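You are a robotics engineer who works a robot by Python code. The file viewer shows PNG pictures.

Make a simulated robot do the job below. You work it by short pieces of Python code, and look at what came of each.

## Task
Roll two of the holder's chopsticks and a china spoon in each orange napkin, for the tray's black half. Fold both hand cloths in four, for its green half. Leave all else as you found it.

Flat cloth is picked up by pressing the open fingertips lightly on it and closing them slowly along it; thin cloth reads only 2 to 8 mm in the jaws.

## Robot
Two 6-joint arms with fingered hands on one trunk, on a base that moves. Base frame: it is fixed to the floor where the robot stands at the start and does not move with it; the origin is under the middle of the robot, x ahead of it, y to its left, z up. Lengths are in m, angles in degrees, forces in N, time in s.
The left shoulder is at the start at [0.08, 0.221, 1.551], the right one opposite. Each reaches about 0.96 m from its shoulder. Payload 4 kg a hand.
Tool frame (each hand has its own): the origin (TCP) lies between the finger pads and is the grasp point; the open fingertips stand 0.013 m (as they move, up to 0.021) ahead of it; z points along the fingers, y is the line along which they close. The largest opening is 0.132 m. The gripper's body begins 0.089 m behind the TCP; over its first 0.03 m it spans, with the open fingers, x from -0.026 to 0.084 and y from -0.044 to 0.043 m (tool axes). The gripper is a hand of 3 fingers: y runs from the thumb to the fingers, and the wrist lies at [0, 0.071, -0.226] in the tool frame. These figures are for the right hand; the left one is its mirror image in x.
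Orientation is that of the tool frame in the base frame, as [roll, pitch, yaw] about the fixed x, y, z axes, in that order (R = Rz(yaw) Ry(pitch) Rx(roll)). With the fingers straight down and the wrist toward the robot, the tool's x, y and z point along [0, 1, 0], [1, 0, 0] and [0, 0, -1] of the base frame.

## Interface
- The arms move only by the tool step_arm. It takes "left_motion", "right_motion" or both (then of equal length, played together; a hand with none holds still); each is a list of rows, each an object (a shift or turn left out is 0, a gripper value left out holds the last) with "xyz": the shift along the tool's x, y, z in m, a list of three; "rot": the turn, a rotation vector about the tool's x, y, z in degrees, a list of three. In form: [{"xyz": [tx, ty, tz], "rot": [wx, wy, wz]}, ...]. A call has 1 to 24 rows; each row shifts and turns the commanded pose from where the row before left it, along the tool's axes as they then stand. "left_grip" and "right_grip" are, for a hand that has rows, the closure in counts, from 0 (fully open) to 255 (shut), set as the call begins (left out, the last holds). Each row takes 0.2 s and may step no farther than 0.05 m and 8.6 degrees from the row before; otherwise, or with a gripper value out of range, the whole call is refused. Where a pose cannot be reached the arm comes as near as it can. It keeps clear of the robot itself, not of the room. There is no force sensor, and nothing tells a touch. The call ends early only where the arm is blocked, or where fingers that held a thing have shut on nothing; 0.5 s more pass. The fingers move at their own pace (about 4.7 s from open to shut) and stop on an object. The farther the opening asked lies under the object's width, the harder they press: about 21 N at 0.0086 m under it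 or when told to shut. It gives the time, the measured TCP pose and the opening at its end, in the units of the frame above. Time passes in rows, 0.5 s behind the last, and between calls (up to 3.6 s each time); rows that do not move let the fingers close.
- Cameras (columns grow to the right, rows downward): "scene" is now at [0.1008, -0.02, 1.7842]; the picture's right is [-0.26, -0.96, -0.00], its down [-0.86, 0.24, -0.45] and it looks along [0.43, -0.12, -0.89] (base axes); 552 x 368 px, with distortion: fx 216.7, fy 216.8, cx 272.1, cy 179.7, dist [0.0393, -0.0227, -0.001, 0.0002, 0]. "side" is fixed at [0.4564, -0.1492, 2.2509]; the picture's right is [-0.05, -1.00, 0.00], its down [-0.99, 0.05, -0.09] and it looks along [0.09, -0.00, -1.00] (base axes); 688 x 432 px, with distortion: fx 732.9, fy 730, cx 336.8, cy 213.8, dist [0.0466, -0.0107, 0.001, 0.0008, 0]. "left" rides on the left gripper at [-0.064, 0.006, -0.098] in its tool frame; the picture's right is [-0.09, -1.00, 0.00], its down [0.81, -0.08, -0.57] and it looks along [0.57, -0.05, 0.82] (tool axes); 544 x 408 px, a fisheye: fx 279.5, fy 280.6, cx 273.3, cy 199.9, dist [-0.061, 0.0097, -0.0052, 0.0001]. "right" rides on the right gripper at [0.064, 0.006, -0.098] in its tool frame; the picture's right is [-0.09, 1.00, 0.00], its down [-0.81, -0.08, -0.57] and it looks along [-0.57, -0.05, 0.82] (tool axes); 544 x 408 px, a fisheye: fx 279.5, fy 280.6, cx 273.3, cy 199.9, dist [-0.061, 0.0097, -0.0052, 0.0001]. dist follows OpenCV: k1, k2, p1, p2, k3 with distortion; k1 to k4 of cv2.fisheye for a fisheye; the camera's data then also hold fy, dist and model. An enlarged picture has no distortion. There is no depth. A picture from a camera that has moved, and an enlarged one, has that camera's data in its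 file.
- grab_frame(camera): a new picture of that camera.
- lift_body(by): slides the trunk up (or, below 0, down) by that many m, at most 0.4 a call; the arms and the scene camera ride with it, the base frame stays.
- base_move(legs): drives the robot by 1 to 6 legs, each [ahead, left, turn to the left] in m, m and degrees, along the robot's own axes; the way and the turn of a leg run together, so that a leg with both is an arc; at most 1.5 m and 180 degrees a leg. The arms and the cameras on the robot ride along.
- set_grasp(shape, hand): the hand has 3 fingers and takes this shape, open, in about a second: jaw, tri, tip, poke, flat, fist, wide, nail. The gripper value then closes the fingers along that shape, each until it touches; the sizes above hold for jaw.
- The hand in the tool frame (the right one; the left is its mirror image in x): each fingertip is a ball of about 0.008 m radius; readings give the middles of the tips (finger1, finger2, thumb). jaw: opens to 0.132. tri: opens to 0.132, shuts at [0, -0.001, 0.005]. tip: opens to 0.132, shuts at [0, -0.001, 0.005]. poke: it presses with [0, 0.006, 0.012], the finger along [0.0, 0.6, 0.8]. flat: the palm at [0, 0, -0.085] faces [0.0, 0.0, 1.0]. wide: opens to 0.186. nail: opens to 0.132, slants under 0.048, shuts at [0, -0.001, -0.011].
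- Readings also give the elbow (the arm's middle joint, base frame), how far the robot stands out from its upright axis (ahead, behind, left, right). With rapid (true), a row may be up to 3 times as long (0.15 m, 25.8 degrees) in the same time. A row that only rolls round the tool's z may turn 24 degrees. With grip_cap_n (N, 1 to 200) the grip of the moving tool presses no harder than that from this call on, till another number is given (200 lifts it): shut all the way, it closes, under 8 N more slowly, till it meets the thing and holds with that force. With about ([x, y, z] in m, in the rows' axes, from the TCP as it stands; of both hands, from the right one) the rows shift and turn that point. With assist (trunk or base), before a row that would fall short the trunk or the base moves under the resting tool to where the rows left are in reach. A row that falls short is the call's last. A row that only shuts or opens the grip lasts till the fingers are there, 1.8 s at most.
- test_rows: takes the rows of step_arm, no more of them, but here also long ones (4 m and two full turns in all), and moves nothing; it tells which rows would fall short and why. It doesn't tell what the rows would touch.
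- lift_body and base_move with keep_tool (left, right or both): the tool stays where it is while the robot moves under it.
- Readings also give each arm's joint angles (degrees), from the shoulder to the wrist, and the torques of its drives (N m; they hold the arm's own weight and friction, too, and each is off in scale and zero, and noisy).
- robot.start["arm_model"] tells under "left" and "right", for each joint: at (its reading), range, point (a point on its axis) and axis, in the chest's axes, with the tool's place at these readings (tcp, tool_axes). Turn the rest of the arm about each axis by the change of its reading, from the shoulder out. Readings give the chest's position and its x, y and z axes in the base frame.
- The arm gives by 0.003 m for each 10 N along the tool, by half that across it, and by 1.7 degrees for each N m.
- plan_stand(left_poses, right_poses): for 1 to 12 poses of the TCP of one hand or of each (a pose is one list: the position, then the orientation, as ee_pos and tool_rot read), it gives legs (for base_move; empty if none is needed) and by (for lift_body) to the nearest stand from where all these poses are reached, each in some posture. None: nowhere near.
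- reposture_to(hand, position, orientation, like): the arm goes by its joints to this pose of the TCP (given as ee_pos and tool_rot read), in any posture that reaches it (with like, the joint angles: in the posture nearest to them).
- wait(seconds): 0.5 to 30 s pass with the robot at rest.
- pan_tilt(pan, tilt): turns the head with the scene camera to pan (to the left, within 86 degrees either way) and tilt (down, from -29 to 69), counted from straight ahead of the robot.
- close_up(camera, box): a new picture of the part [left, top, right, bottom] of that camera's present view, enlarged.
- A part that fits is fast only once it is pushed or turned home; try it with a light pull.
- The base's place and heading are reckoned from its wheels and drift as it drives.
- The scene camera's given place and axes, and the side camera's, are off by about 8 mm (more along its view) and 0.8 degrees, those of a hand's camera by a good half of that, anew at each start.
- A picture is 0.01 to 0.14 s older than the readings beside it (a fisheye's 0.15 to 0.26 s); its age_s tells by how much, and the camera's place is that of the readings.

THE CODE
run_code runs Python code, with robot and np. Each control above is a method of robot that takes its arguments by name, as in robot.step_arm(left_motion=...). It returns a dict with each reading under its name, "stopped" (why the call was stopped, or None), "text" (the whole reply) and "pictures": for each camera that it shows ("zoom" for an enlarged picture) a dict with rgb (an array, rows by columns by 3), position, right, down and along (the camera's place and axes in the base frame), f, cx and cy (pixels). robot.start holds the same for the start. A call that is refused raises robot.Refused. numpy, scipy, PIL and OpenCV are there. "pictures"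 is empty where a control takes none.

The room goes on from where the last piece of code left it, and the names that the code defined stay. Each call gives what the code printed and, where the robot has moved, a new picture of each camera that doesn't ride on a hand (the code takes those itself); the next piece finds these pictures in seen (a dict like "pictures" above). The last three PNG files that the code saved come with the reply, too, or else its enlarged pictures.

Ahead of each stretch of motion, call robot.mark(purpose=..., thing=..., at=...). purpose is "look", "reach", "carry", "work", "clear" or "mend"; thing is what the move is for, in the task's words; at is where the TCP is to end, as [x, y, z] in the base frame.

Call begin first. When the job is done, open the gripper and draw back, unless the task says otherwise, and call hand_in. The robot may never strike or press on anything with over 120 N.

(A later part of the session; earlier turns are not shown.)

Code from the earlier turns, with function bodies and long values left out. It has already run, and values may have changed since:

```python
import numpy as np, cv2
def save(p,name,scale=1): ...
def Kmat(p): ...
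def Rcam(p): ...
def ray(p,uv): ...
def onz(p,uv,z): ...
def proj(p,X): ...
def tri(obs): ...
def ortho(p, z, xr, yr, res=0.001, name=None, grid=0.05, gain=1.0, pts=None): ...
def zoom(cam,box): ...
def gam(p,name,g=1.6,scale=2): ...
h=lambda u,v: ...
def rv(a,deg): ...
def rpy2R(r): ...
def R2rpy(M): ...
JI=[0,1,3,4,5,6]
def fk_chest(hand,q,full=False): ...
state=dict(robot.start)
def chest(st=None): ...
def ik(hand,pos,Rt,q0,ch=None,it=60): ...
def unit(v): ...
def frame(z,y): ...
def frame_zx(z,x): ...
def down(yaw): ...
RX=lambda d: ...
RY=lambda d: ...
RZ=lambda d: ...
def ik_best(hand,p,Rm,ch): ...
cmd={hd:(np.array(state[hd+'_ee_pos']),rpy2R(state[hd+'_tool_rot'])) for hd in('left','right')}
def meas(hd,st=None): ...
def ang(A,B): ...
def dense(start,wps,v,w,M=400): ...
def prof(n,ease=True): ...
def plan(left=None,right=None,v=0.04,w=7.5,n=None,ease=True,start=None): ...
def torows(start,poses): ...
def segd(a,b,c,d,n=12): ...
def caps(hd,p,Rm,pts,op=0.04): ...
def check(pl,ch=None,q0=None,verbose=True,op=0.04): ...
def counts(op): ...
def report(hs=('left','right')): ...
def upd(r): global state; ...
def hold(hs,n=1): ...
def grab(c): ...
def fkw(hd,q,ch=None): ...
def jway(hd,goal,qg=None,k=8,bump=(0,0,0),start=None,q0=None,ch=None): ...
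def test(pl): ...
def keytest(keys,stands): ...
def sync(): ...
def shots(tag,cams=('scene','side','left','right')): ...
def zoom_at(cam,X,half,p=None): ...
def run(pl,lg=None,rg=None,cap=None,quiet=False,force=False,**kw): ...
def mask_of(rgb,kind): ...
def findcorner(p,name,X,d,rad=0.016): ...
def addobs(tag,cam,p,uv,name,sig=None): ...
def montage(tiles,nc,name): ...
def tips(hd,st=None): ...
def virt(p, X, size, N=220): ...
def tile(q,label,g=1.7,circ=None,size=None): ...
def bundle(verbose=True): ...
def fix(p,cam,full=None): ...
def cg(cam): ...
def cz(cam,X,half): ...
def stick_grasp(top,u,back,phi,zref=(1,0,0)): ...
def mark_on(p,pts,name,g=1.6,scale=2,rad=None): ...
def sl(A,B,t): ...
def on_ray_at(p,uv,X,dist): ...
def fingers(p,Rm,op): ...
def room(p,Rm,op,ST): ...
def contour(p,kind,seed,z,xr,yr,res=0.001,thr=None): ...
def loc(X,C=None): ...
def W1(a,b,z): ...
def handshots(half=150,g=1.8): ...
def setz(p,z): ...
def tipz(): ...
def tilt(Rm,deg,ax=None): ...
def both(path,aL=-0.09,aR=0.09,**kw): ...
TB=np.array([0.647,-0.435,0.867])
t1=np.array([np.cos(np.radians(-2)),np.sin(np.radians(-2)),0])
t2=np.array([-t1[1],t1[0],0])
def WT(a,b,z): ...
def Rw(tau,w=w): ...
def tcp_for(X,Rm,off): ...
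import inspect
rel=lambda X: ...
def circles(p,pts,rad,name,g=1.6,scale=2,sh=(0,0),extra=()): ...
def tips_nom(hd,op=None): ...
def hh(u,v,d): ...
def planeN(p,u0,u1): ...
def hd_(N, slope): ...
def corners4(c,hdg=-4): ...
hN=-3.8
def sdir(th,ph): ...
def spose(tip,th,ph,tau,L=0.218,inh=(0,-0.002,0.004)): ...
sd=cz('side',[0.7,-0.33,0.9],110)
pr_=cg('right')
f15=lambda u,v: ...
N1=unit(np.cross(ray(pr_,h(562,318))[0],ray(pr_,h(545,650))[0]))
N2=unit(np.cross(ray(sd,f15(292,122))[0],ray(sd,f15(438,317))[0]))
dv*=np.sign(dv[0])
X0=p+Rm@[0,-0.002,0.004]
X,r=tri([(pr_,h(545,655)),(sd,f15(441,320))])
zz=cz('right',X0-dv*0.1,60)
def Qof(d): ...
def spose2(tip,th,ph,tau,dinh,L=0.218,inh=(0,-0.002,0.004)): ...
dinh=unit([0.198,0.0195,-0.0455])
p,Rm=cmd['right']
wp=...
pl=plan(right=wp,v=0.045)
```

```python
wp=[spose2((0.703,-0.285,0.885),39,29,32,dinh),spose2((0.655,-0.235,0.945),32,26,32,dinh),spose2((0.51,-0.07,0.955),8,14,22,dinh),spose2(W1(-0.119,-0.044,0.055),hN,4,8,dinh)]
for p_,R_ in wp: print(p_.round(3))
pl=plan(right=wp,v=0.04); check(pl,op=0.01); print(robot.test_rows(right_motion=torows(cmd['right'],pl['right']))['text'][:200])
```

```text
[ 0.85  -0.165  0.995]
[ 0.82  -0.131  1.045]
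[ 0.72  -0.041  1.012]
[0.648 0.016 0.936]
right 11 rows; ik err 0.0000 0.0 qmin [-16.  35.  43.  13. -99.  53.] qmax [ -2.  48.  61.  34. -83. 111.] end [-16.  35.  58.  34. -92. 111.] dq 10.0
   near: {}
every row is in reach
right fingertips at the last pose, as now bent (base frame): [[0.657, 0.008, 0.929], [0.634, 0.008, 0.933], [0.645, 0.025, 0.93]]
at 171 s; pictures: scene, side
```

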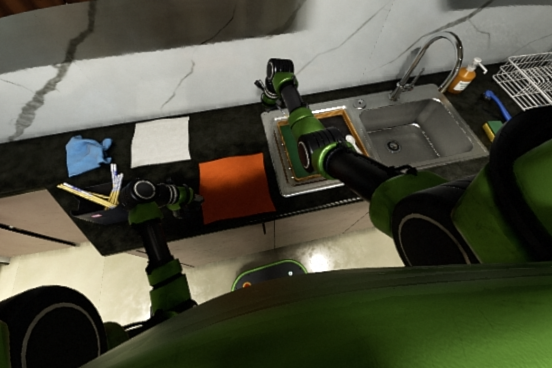

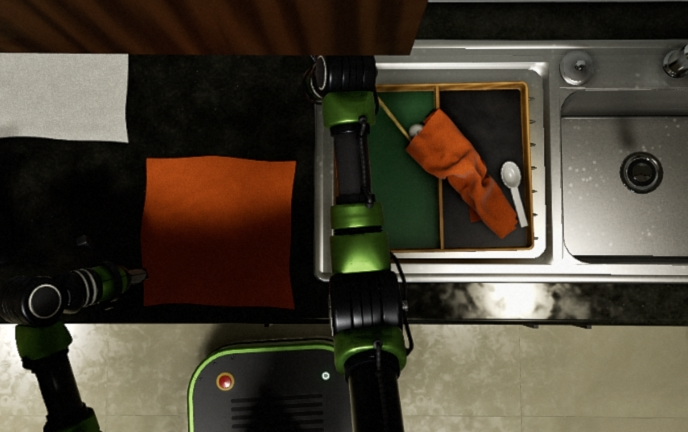

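```python
robot.mark(purpose='carry',thing='chopstick onto the second orange napkin',at=W1(0.099,-0.044,0.017).tolist())
run(pl); print(state['right_fingertips'])
pr_=cg('right'); gam(pr_,'a.png'); pl_=cg('left'); gam(pl_,'b.png'); sc=cz('scene',W1(0,-0.044,0.03),45); gam(sc,'c.png')
```

```text
right at [0.6464 0.016  0.9364] err mm [-1.6 -0.1  0. ] deg 0.38 open 0.0 q [-17.  34.  60.  33. -93. 111.] tau [-1.19 27.96 10.61  0.56 -0.52  0.05]
t 173.8 chest [0.0439, 0.0303, 1.4666] stopped None
[[0.012, 0.0031, 0.0054], [-0.0114, 0.0024, 0.0058], [-0.0001, -0.0058, 0.0032]]
at 174 s; pictures: scene, side, a.png, b.png, c.png
```

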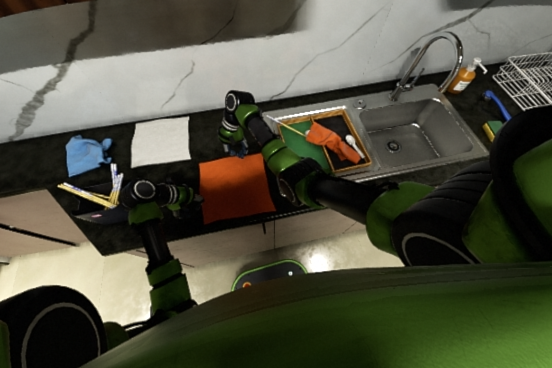

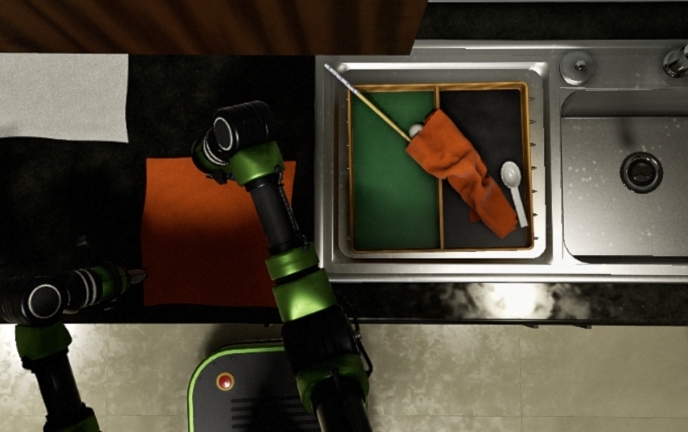

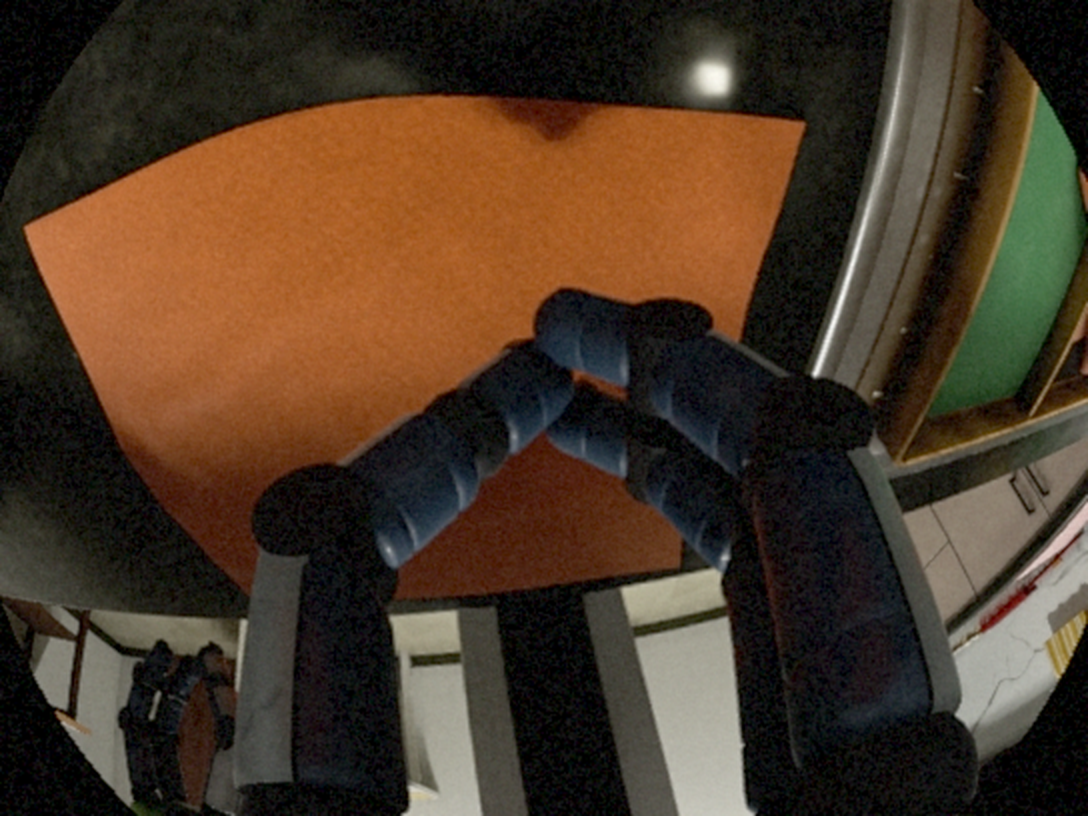

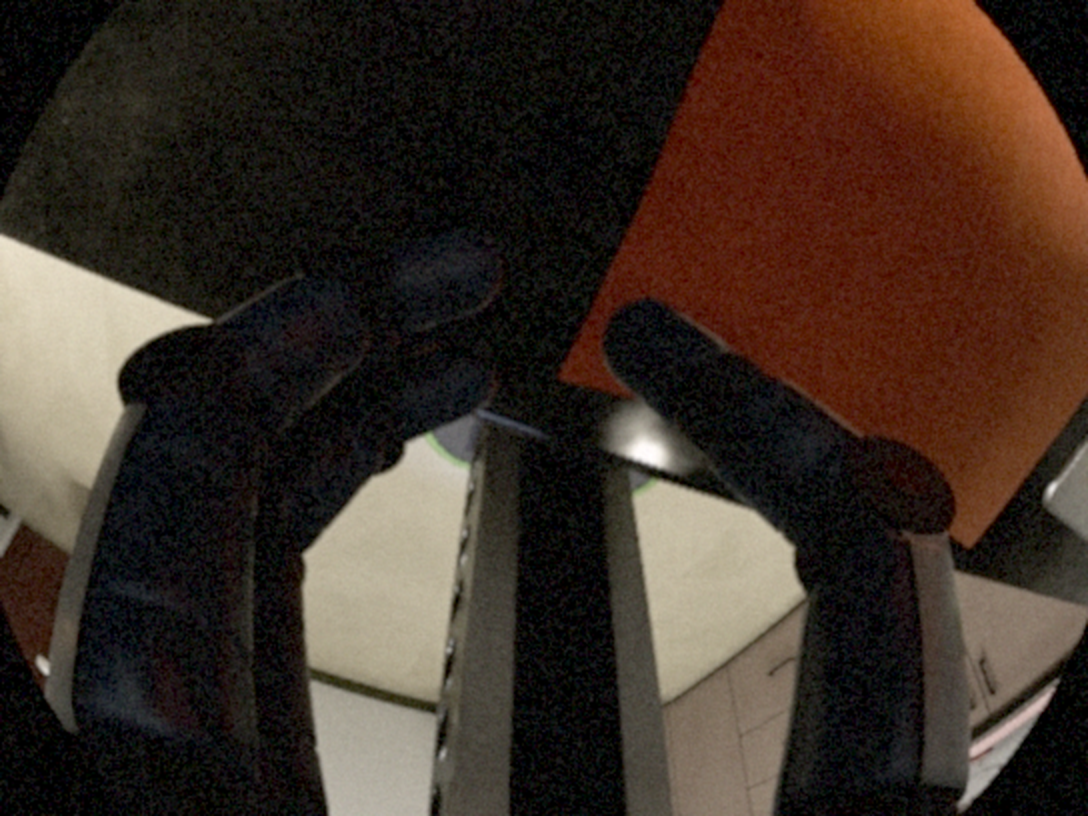

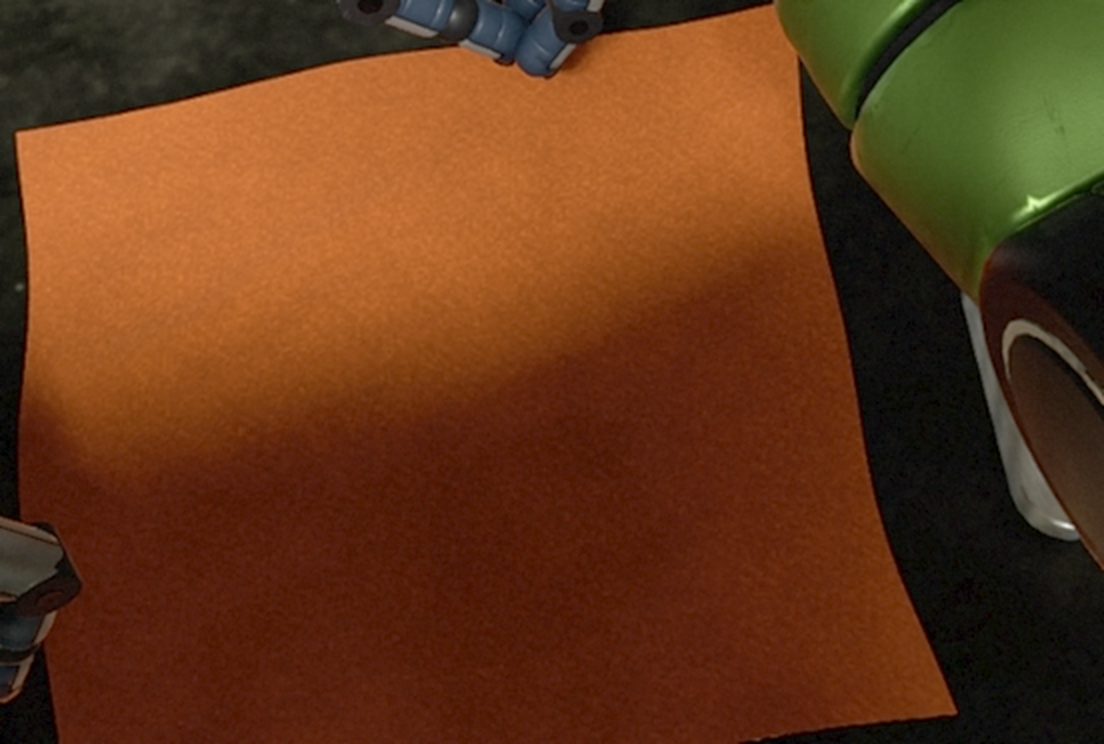

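```python
sd=cz('side',[0.77,-0.22,0.9],75); gam(sd,'a.png',g=1.3)
sc=cz('scene',[0.77,-0.22,0.9],32); gam(sc,'b.png',g=1.3)
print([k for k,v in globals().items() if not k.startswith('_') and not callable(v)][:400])
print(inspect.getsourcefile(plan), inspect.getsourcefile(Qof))
```

```text
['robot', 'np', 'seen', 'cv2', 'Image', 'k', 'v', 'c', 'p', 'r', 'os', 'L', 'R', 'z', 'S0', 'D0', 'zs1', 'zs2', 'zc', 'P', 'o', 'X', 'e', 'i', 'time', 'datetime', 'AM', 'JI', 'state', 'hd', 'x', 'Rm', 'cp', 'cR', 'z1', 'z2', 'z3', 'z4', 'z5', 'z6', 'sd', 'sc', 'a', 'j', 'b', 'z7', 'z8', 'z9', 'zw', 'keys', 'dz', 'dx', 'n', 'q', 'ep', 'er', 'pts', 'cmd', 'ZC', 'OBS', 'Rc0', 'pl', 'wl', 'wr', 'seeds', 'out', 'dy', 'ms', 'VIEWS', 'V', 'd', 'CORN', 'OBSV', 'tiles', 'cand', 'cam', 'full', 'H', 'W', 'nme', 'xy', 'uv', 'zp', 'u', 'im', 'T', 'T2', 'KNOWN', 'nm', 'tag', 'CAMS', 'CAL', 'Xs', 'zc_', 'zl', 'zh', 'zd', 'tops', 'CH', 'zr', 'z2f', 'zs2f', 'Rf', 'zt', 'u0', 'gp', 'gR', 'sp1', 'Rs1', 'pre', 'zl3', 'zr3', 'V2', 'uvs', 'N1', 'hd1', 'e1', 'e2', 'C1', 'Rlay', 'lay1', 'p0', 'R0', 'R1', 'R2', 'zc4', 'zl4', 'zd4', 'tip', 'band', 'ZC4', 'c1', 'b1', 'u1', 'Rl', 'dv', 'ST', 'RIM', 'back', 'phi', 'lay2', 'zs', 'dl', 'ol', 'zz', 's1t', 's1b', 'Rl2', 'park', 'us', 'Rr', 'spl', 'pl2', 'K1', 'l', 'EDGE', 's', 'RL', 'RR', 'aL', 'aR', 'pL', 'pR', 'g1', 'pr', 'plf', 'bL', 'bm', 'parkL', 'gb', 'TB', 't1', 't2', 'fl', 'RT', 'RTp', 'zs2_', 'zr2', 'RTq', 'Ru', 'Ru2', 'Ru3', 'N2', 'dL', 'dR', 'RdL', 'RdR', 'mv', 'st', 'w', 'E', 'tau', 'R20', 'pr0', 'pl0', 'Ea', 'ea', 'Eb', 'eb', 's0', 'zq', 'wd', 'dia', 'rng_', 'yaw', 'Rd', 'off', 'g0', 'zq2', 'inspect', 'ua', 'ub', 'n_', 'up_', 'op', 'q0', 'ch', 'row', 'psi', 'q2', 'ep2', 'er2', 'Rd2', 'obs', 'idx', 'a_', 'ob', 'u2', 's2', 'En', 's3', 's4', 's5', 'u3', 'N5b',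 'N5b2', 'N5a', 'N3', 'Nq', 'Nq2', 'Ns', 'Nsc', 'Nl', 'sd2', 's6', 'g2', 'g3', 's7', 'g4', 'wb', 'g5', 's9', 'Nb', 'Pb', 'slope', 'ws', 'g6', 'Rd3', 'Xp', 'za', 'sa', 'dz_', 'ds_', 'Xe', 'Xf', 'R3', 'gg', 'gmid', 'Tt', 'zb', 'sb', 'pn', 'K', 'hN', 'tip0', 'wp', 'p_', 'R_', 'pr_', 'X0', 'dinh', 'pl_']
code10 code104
at 174 s; pictures: a.png, b.png
```

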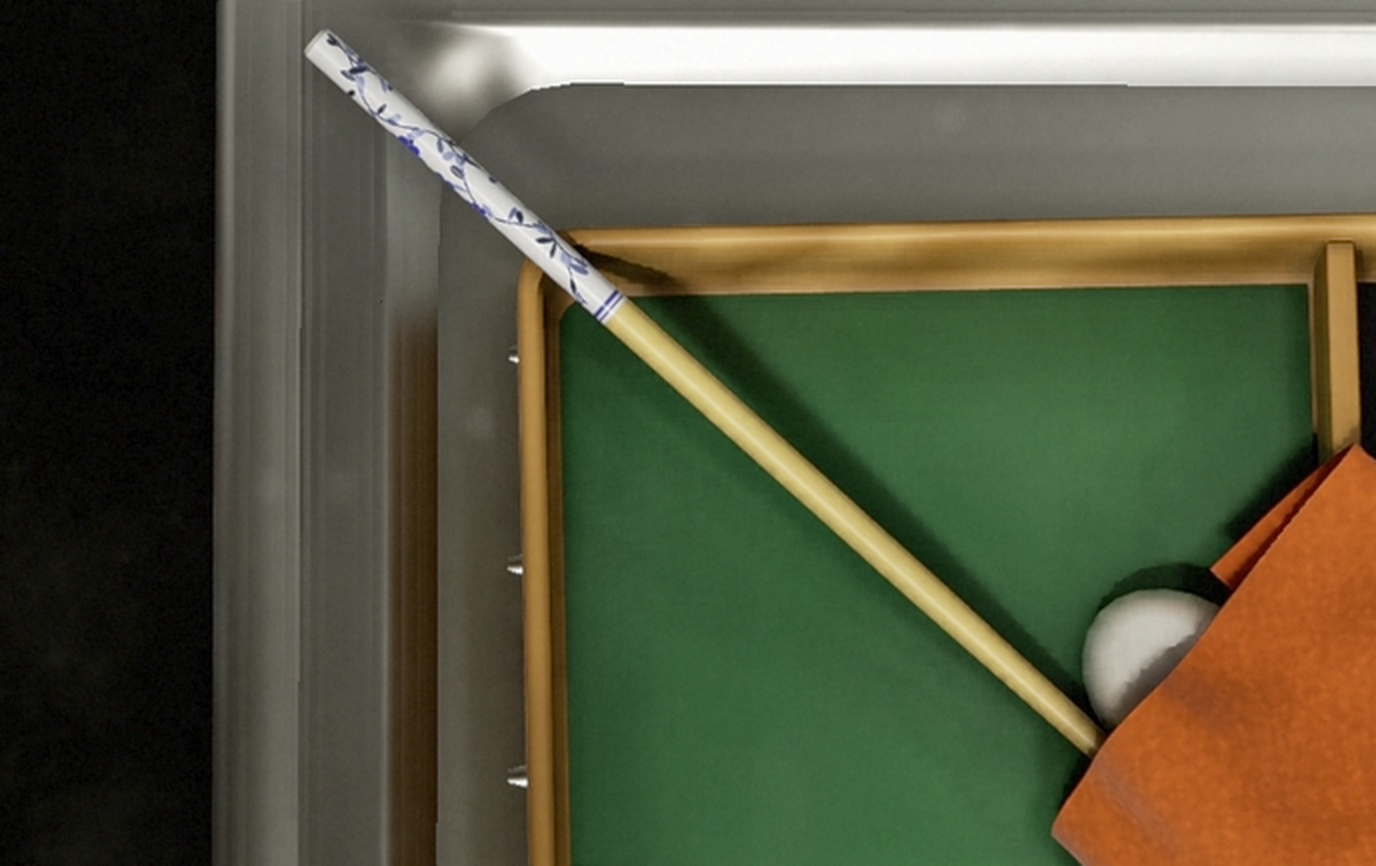

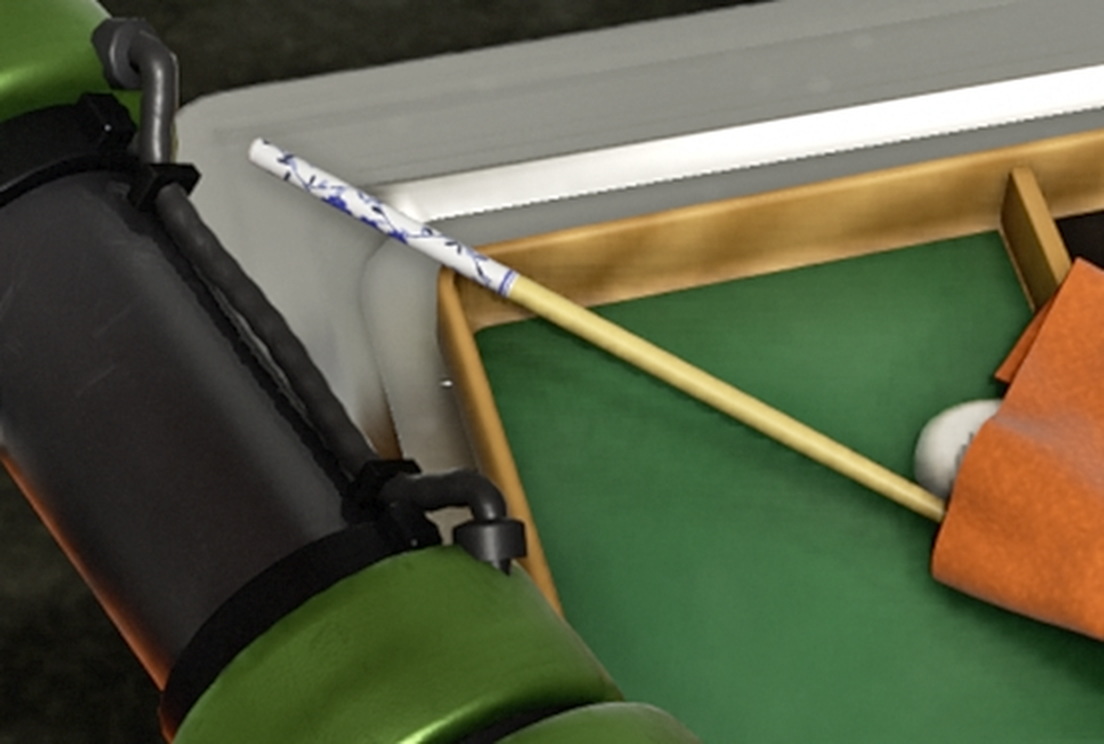

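```python
import linecache
Xe,r1=tri([(sd,h(318,42)),(sc,h(256,149))]); Xb,r2=tri([(sd,h(612,308)),(sc,h(510,286))]); print(Xe,r1,Xb,r2,np.linalg.norm(Xe-Xb))
# rim corner height fixes the depth
Xr=np.array(onz(sd,h(555,256),0.9007)).reshape(-1); Xm=np.array(onz(sd,h(1100,745),0.874)).reshape(-1); print(Xr,Xm)
ws=unit(Xr-Xm); Xe=Xr+ws*np.linalg.norm(np.array(onz(sd,h(318,42),0.912)).reshape(-1)-Xr); print(ws,np.degrees(np.arctan2(ws[1],ws[0])),Xe)
print(TB,t1,t2)
rimL=(np.array(onz(sd,h(531,275),0.895)).reshape(-1),np.array(onz(sd,h(541,860),0.895)).reshape(-1)); rimF=(np.array(onz(sd,h(575,243),0.895)).reshape(-1),np.array(onz(sd,h(1370,228),0.895)).reshape(-1)); print(rimL,rimF)
q0=np.array(state['right_joint angles'],float)
for s_ in (0.115,0.13,0.145):
  for tau in (14,18,22):
    Rm=Rw(tau,ws); p=Xe-ws*s_-Rm[:,2]*0.0035; q,ep,er,pts=ik('right',p,Rm,q0); q2,ep2,er2,_=ik('right',p+ws*0.03+[0,0,0.01],Rm,q)
    print(s_,tau,p.round(3),q[JI].round(),'%.4f %.4f'%(ep,ep2),'rim',round(min(segd(a,b,c,d,20)-r-0.004 for a,b,r in fingers(p,Rm,0.022) for c,d in (rimL,rimF)),4),'floor',round(min(min(a[2],b[2])-r for a,b,r in fingers(p,Rm,0.022))-0.867,4))
```

```text
[ 0.85371663 -0.15000809  0.90231033] [0.0004, 0.0004] [ 0.79844833 -0.20736411  0.88965399] [0.0003, 0.0003] 0.08065035939679886
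[ 0.8072113  -0.19557345  0.9007    ] [ 0.70520391 -0.30344174  0.874     ]
[0.67624348 0.71509746 0.17700386] 46.59960117993883 [ 0.85083342 -0.149445    0.9121179 ]
[ 0.647 -0.435  0.867] [ 0.99939083 -0.0348995   0.        ] [0.0348995  0.99939083 0.        ]
(array([ 0.80498896, -0.19065227,  0.895     ]), array([ 0.68391216, -0.18595166,  0.895     ])) (array([ 0.8111755 , -0.20003238,  0.895     ]), array([ 0.80558795, -0.36307518,  0.895     ]))
0.115 14 [ 0.772 -0.232  0.895] [  7.  58.   8.  23. -83.  27.] 0.0032 0.0815 rim -0.0004 floor 0.0106
0.115 18 [ 0.772 -0.231  0.895] [  6.  47.  30.  21. -90.  32.] 0.0000 0.0003 rim -0.0035 floor 0.0094
0.115 22 [ 0.772 -0.231  0.895] [  5.  42.  39.  19. -90.  35.] 0.0000 0.0000 rim -0.007 floor 0.0081
0.13 14 [ 0.762 -0.242  0.892] [  8.  51.  22.  23. -90.  29.] 0.0000 0.0057 rim 0.0065 floor 0.008
0.13 18 [ 0.762 -0.242  0.892] [  8.  44.  35.  21. -92.  32.] 0.0000 0.0000 rim 0.0025 floor 0.0067
0.13 22 [ 0.762 -0.242  0.892] [  7.  40.  43.  19. -92.  34.] 0.0000 0.0000 rim -0.0019 floor 0.0055
0.145 14 [ 0.752 -0.253  0.89 ] [  9.  47.  30.  22. -94.  30.] 0.0000 0.0000 rim 0.0133 floor 0.0053
0.145 18 [ 0.752 -0.253  0.89 ] [  9.  41.  40.  21. -94.  32.] 0.0000 0.0000 rim 0.009 floor 0.0041
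0.145 22 [ 0.751 -0.253  0.89 ] [  8.  38.  47.  19. -93.  34.] 0.0000 0.0000 rim 0.0052 floor 0.0028
at 174 s; pictures: none, as the robot has not moved
```

```python
R4=Rw(16,ws); sg=0.135; g=Xe-ws*sg-R4[:,2]*0.0035; pre=g-R4[:,2]*0.035
robot.mark(purpose='mend',thing='chopstick that slipped onto the tray corner',at=g.tolist())
sync(); p0,R0=cmd['right']
pl=plan(right=[([0.70,-0.11,0.955],sl(R0,R4,0.55)),(pre+[-0.004,0.015,0.012],sl(R0,R4,0.95)),(pre,R4)],v=0.04); check(pl,op=0.022)
run(pl,rg=counts(0.022))
zd=cz('right',g,170); mark_on(zd,[Xe,Xe-ws*0.08,Xe-ws*sg,Xe-ws*0.21],'a.png')
sc2=cz('scene',[0.77,-0.22,0.9],32); circles(sc2,tips('right'),0.008,'b.png',g=1.3)
```

```text
right 10 rows; ik err 0.0000 0.0 qmin [ -15.   34.   49.   22. -106.   35.] qmax [  8.  40.  64.  33. -94. 107.] end [   8.   40.   49.   22. -103.   35.] dq 10.0
   near: {}
right at [ 0.748  -0.2436  0.9236] err mm [ 0.7 -0.1 -1. ] deg 0.52 open 0.0226 q [   8.   39.   50.   22. -104.   35.] tau [-1.010e+00  2.986e+01  1.014e+01  2.800e-01 -4.800e-01  1.000e-02]
t 176.2 chest [0.0441, 0.0291, 1.4666] stopped None
at 176 s; pictures: scene, side, a.png, b.png
```

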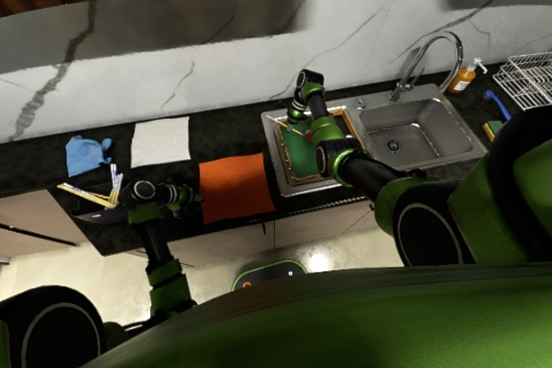

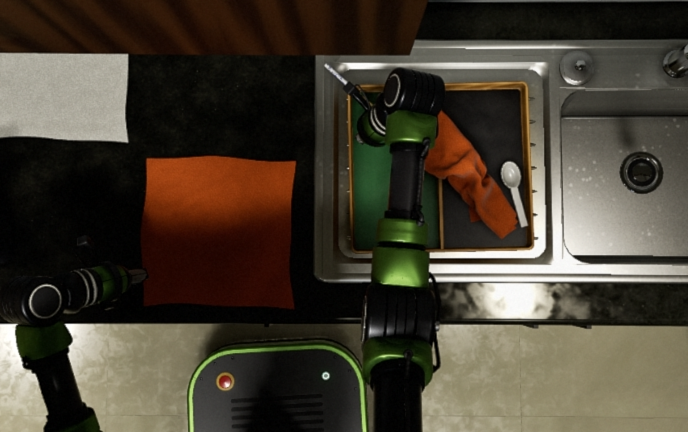

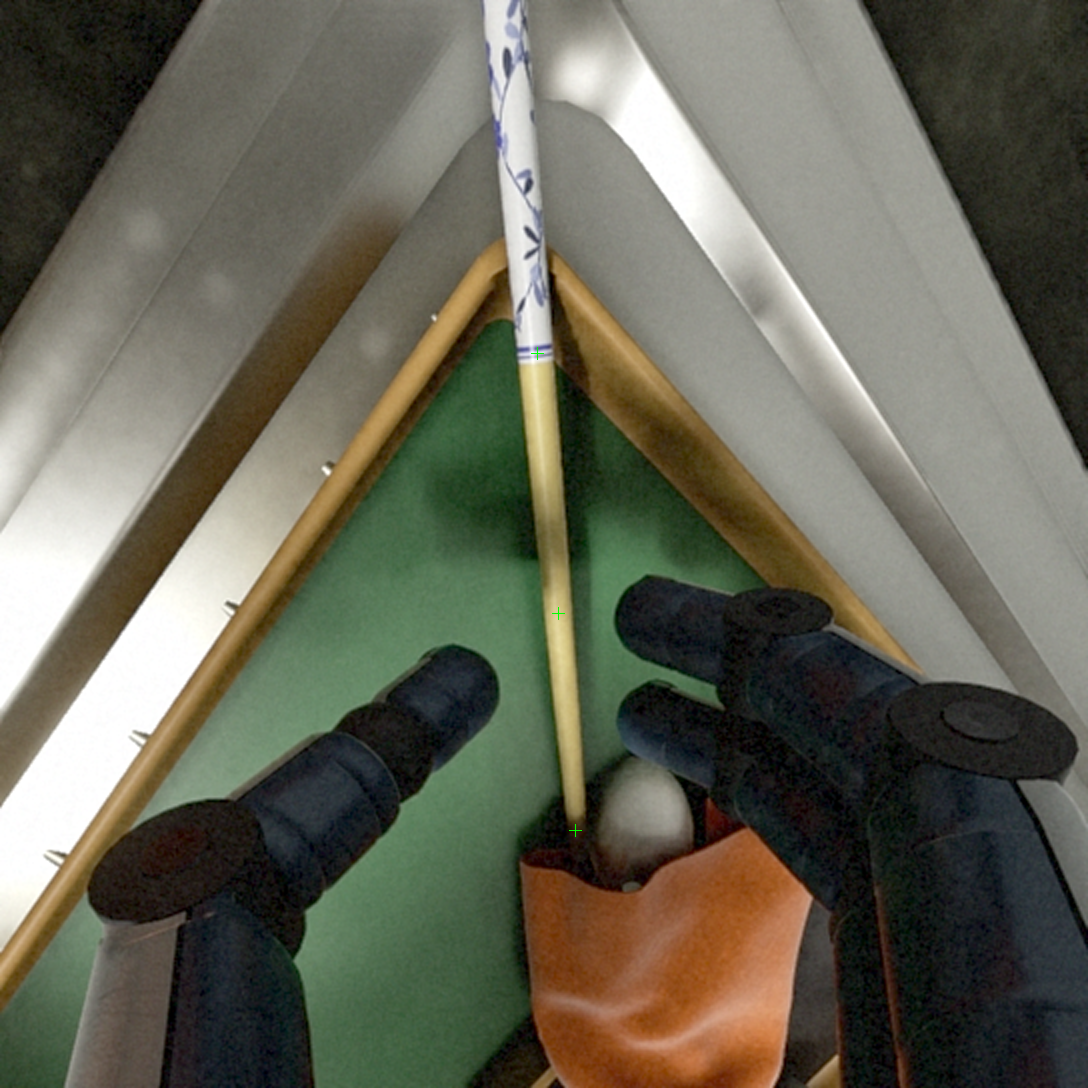

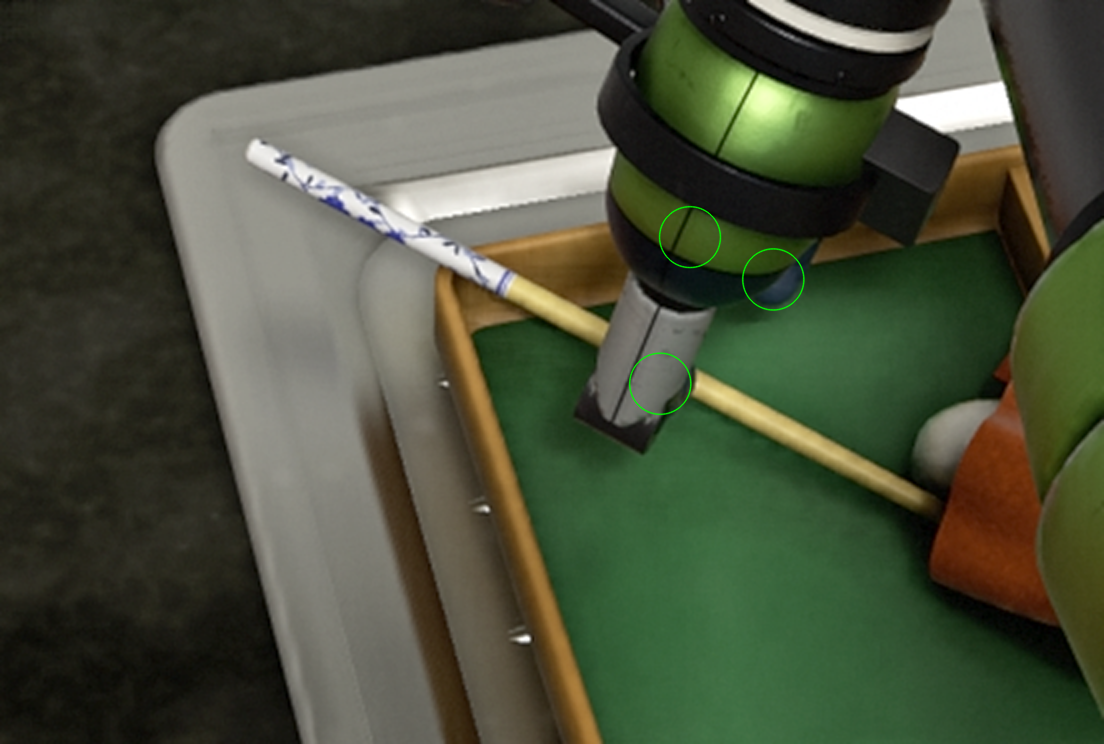

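```python
ze=cz('right',Xe-ws*0.04,130); mark_on(ze,[Xe,Xe-ws*0.08],'a.png')
zt=cz('right',Xe-ws*0.21,35); gam(zt,'b.png',g=2.4)
```

```text
at 176 s; pictures: a.png, b.png
```

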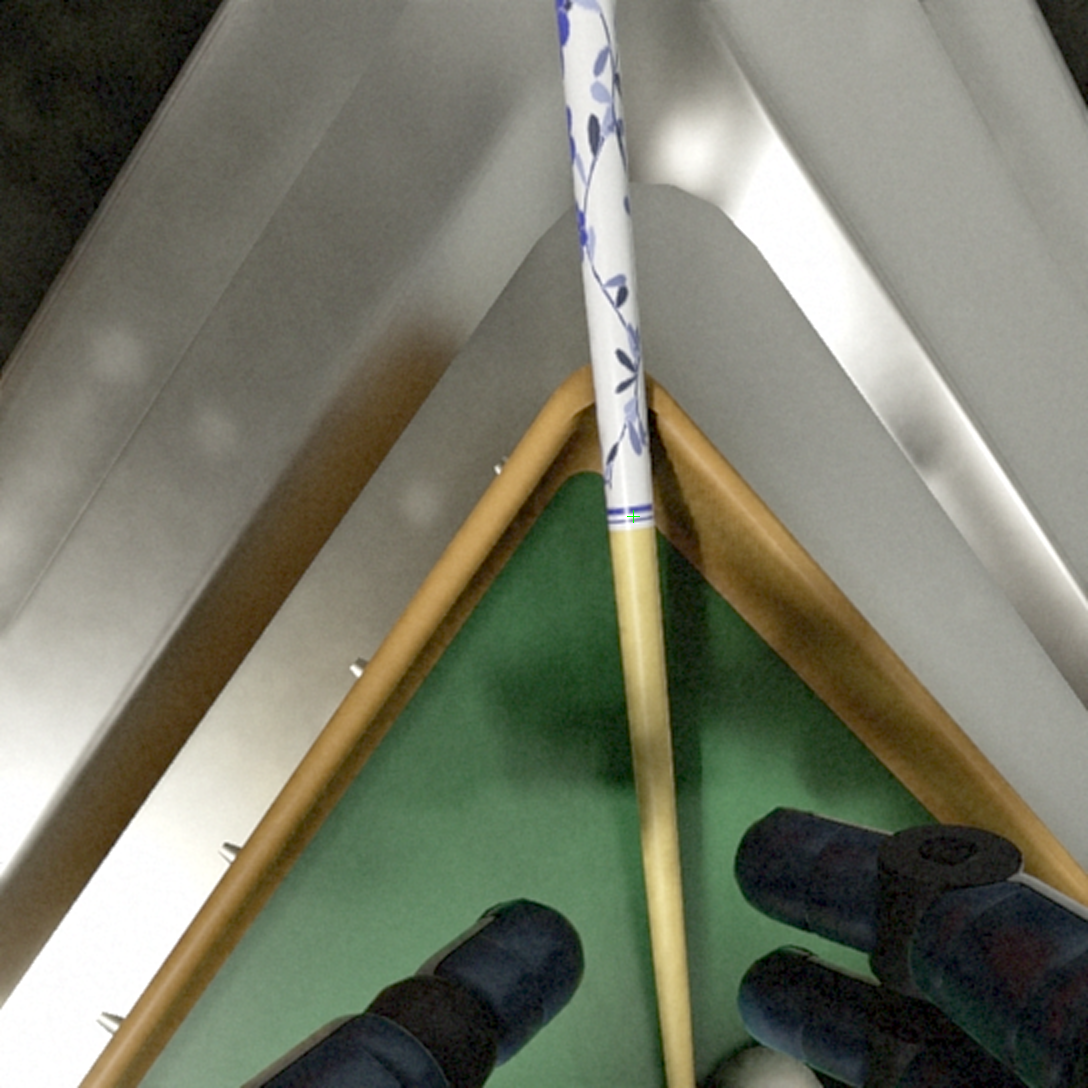

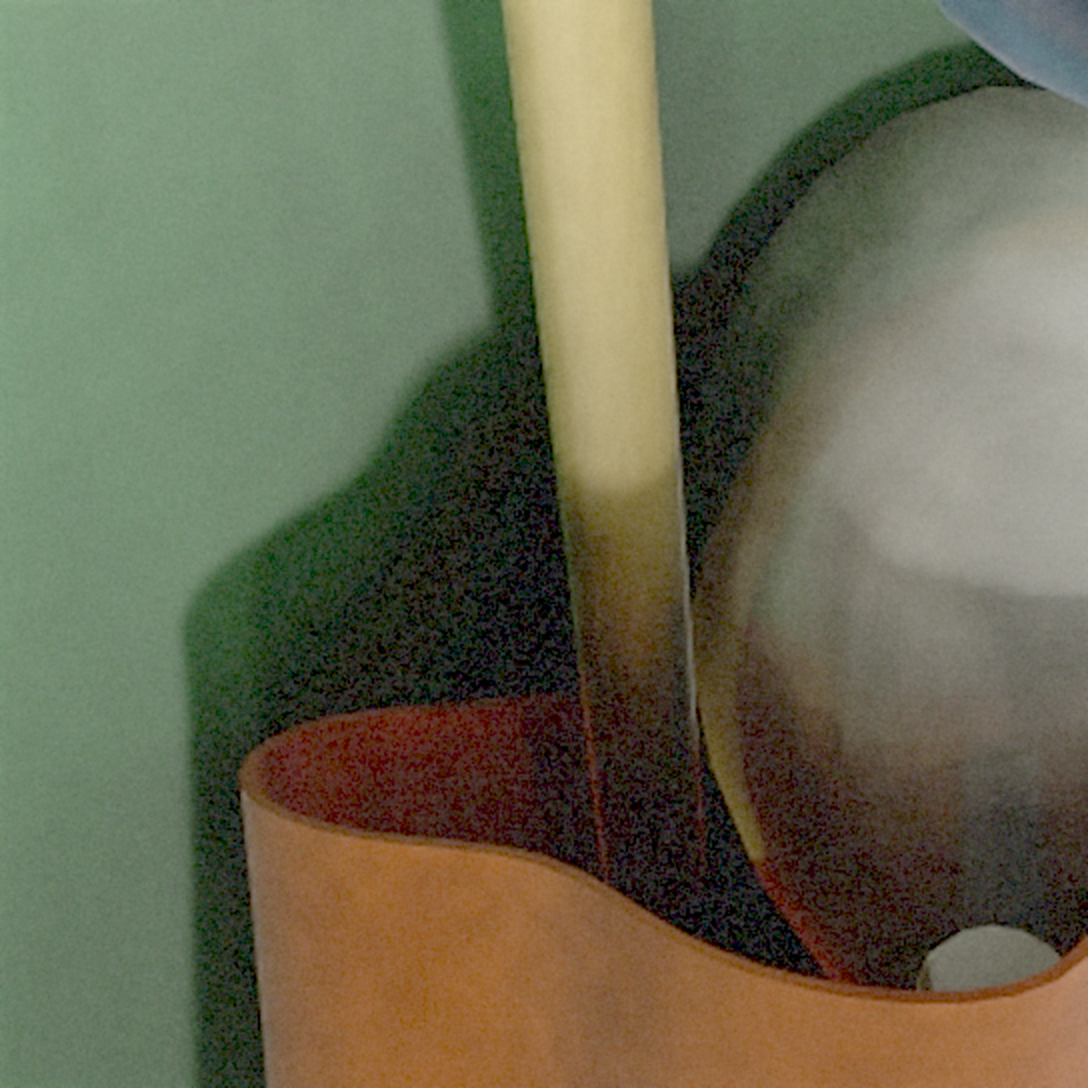

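```python
a_=np.arccos(ray(ze,h(609,530))[0]@ray(ze,h(655.5,527))[0]); print('dist by width',0.0069/a_,'pred',np.linalg.norm(ze['position']-(Xe-ws*0.08)))
print(tri([(ze,h(632,528)),(sd,h(612,308))]),tri([(ze,h(632,528)),(sc,hh(510,286,(0,-6)))]),Xe-ws*0.08)
err=meas('right')[0]-cmd['right'][0]
run(plan(right=[(g-R4[:,2]*0.000,R4)],v=0.012))
zf=cz('right',g,150); mark_on(zf,[Xe,Xe-ws*0.08,Xe-ws*sg,Xe-ws*0.21],'a.png')
zg=cz('right',Xe-ws*0.08,80); mark_on(zg,[Xe-ws*0.08],'b.png')
sc3=cz('scene',g,18); circles(sc3,tips('right'),0.008,'c.png',g=1.3,extra=[(Xe-ws*sg,0.003)])
```

```text
dist by width 0.13587113216134294 pred 0.1354801210826497
(array([ 0.79407663, -0.20646829,  0.9053324 ]), [0.0006, 0.0006]) (array([ 0.79854602, -0.20834267,  0.88679686]), [0.0005, 0.0005]) [ 0.79673394 -0.2066528   0.89795759]
right at [ 0.7592 -0.2465  0.8901] err mm [ 0.8 -0.7 -1.4] deg 0.35 open 0.0226 q [  8.  45.  34.  22. -94.  31.] tau [-1.430e+00  3.187e+01  1.019e+01  4.500e-01 -4.600e-01 -1.000e-02]
t 177.3 chest [0.0441, 0.0292, 1.4666] stopped None
at 177 s; pictures: scene, side, a.png, b.png, c.png
```

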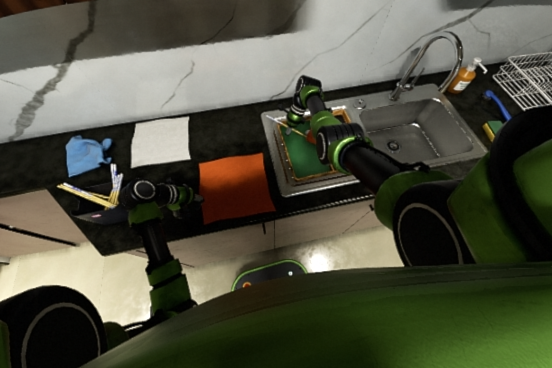

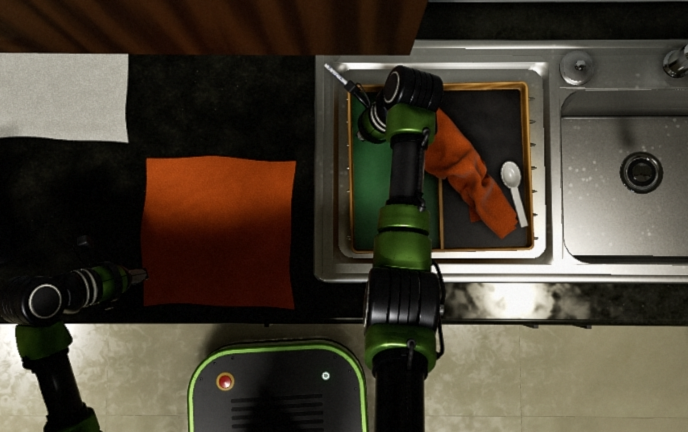

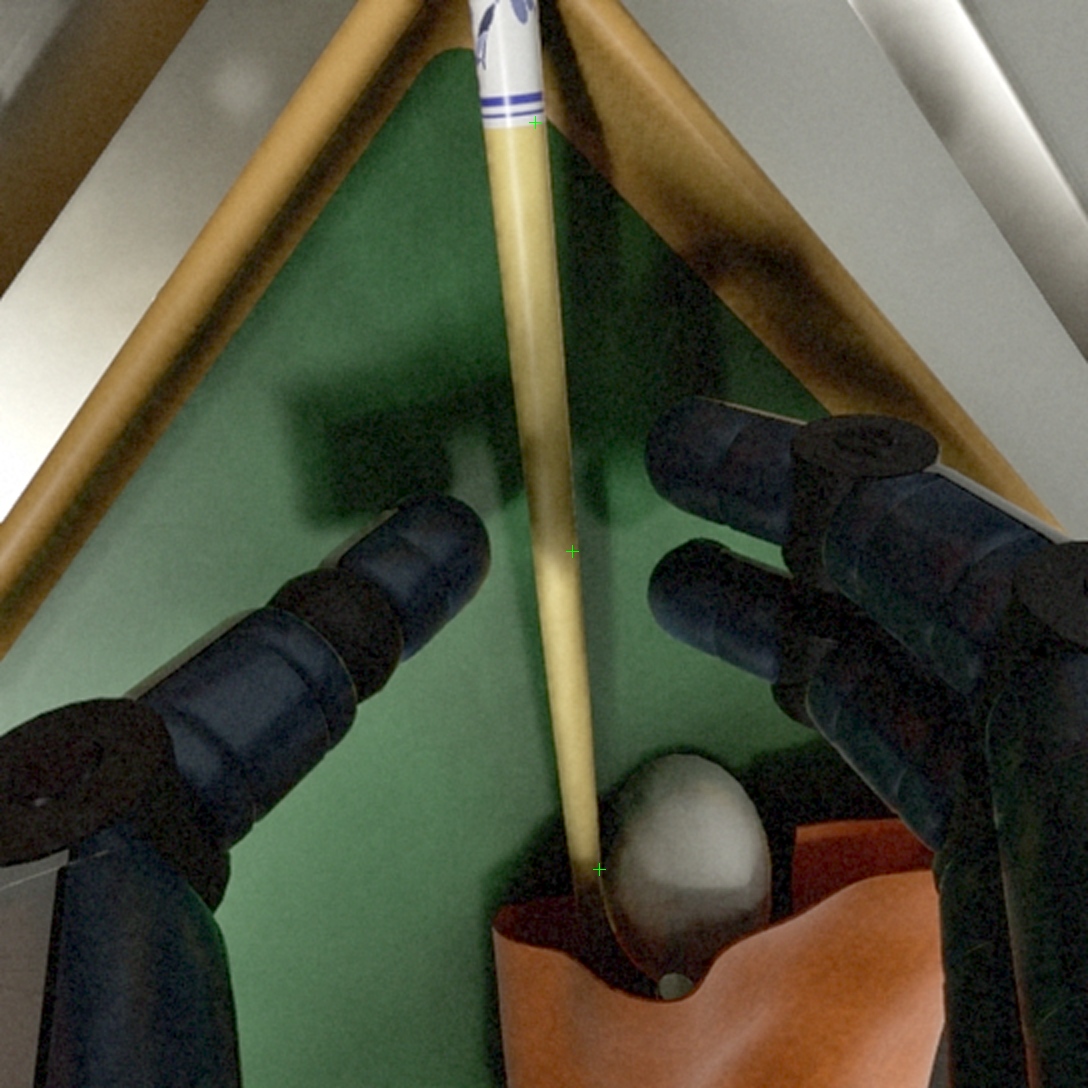

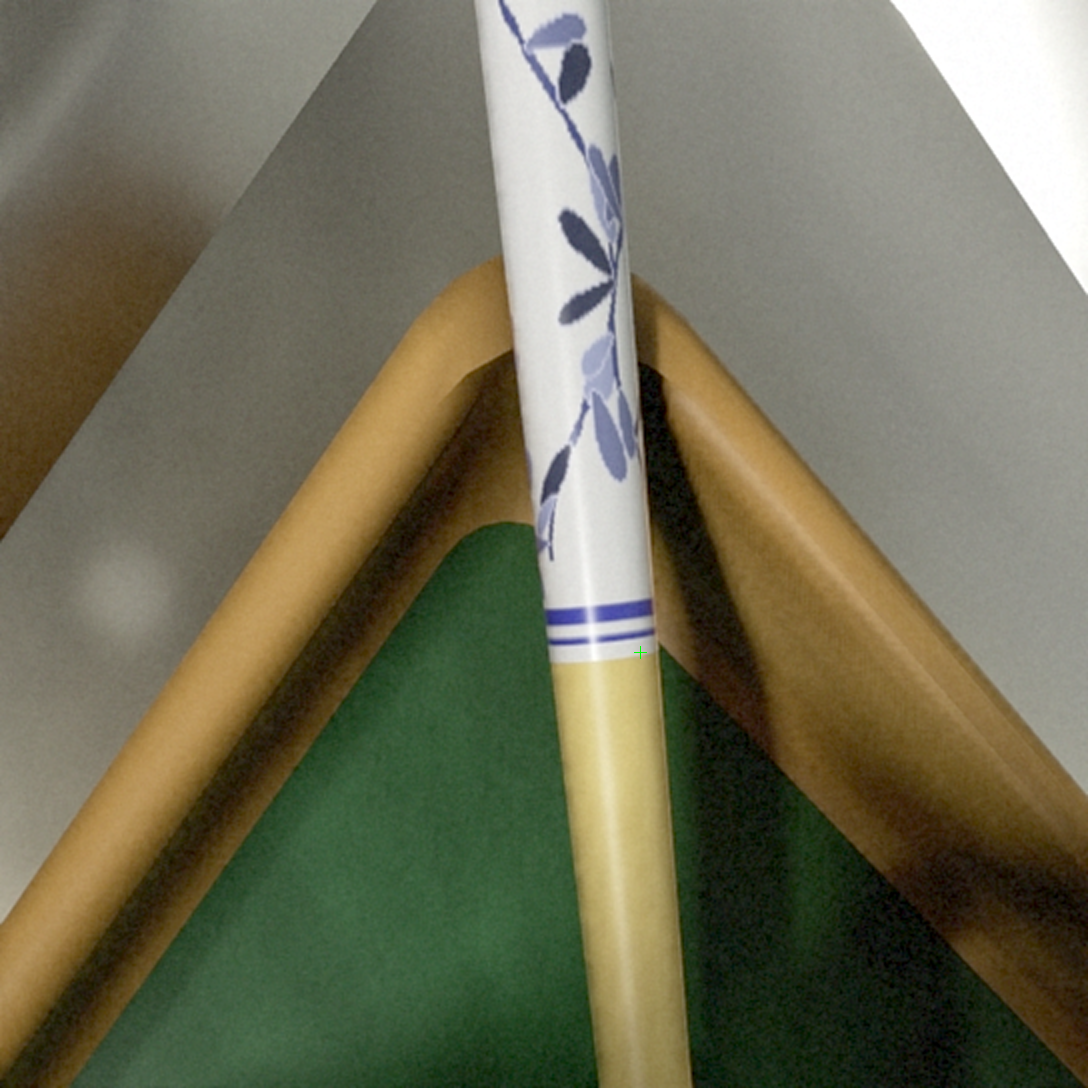

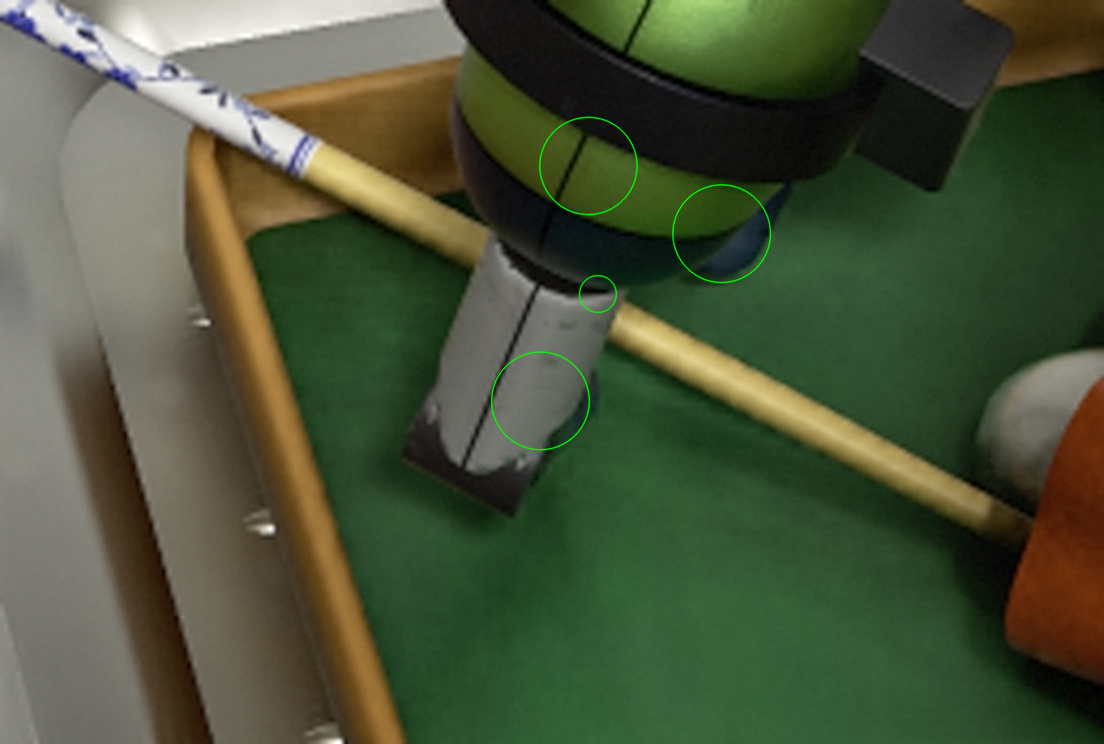

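```python
a_=np.arccos(ray(zg,h(552,663))[0]@ray(zg,h(659,657))[0]); print('dist by width',0.0069/a_,'pred',np.linalg.norm(zg['position']-(Xe-ws*0.08)))
p,Rm=meas('right')
def line2(pa,ua0,ua1,pb,ub0,ub1):
    Na=unit(np.cross(ray(pa,ua0)[0],ray(pa,ua1)[0])); Nb=unit(np.cross(ray(pb,ub0)[0],ray(pb,ub1)[0])); dv=unit(np.cross(Na,Nb))
    return Na,Nb,dv,lambda X:np.linalg.solve(np.array([Na,Nb,dv]),[Na@pa['position'],Nb@pb['position'],dv@X])
for o_ in ((0,0),(0,-6),(0,-12)):
    Na,Nb,dv,near=line2(zf,h(516,128),h(585,860),sc3,hh(311,160,o_),hh(1000,517,o_))
    print(o_,(Rm.T@(near(p)-p)*1000).round(1),(Rm.T@dv).round(3),near(p))
```

```text
dist by width 0.10441170971276095 pred 0.10008869716961695
(0, 0) [-0.1 -2.9  1.7] [-0.998 -0.003 -0.06 ] [ 0.75771375 -0.24462344  0.88765589]
(0, -6) [-0.2 -3.   3.8] [-0.998 -0.003 -0.06 ] [ 0.75825095 -0.24479871  0.88561445]
(0, -12) [-0.4 -3.1  6. ] [-0.998 -0.003 -0.061] [ 0.75878966 -0.24497539  0.88356455]
at 177 s; pictures: none, as the robot has not moved
```

```python
R5=R4@rv([0,1,0],-2.5); g5=cmd['right'][0]+Rm@np.array([0,-0.0015,0.0008])
run(plan(right=[(g5,R5)],n=5),rg=255,cap=8)
print(state['right_fingertips'])
zh_=cz('right',g,110); gam(zh_,'a.png')
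wsn=R5[:,0]
R6=R5@rv([1,0,0],-5)
pl=plan(right=[(g5+wsn*0.046+[0,0,0.003],R6)],v=0.014); check(pl,op=0.01)
```

```text
right at [ 0.7583 -0.2451  0.8892] err mm [ 0.6 -0.3 -1.2] deg 0.34 open 0.0 q [  8.  47.  31.  20. -93.  33.] tau [-1.17 30.29  9.4   0.28 -0.46 -0.05]
t 178.9 chest [0.0436, 0.0295, 1.4667] stopped None
[[0.0116, 0.01, 0.0062], [-0.012, 0.0096, 0.0048], [0.0001, -0.0081, 0.0044]]
right 4 rows; ik err 0.0000 0.0 qmin [  3.  49.  13.  19. -90.  33.] qmax [  6.  56.  26.  20. -79.  35.] end [  3.  56.  13.  19. -79.  35.] dq 8.0
   near: {}
at 179 s; pictures: scene, side, a.png
```

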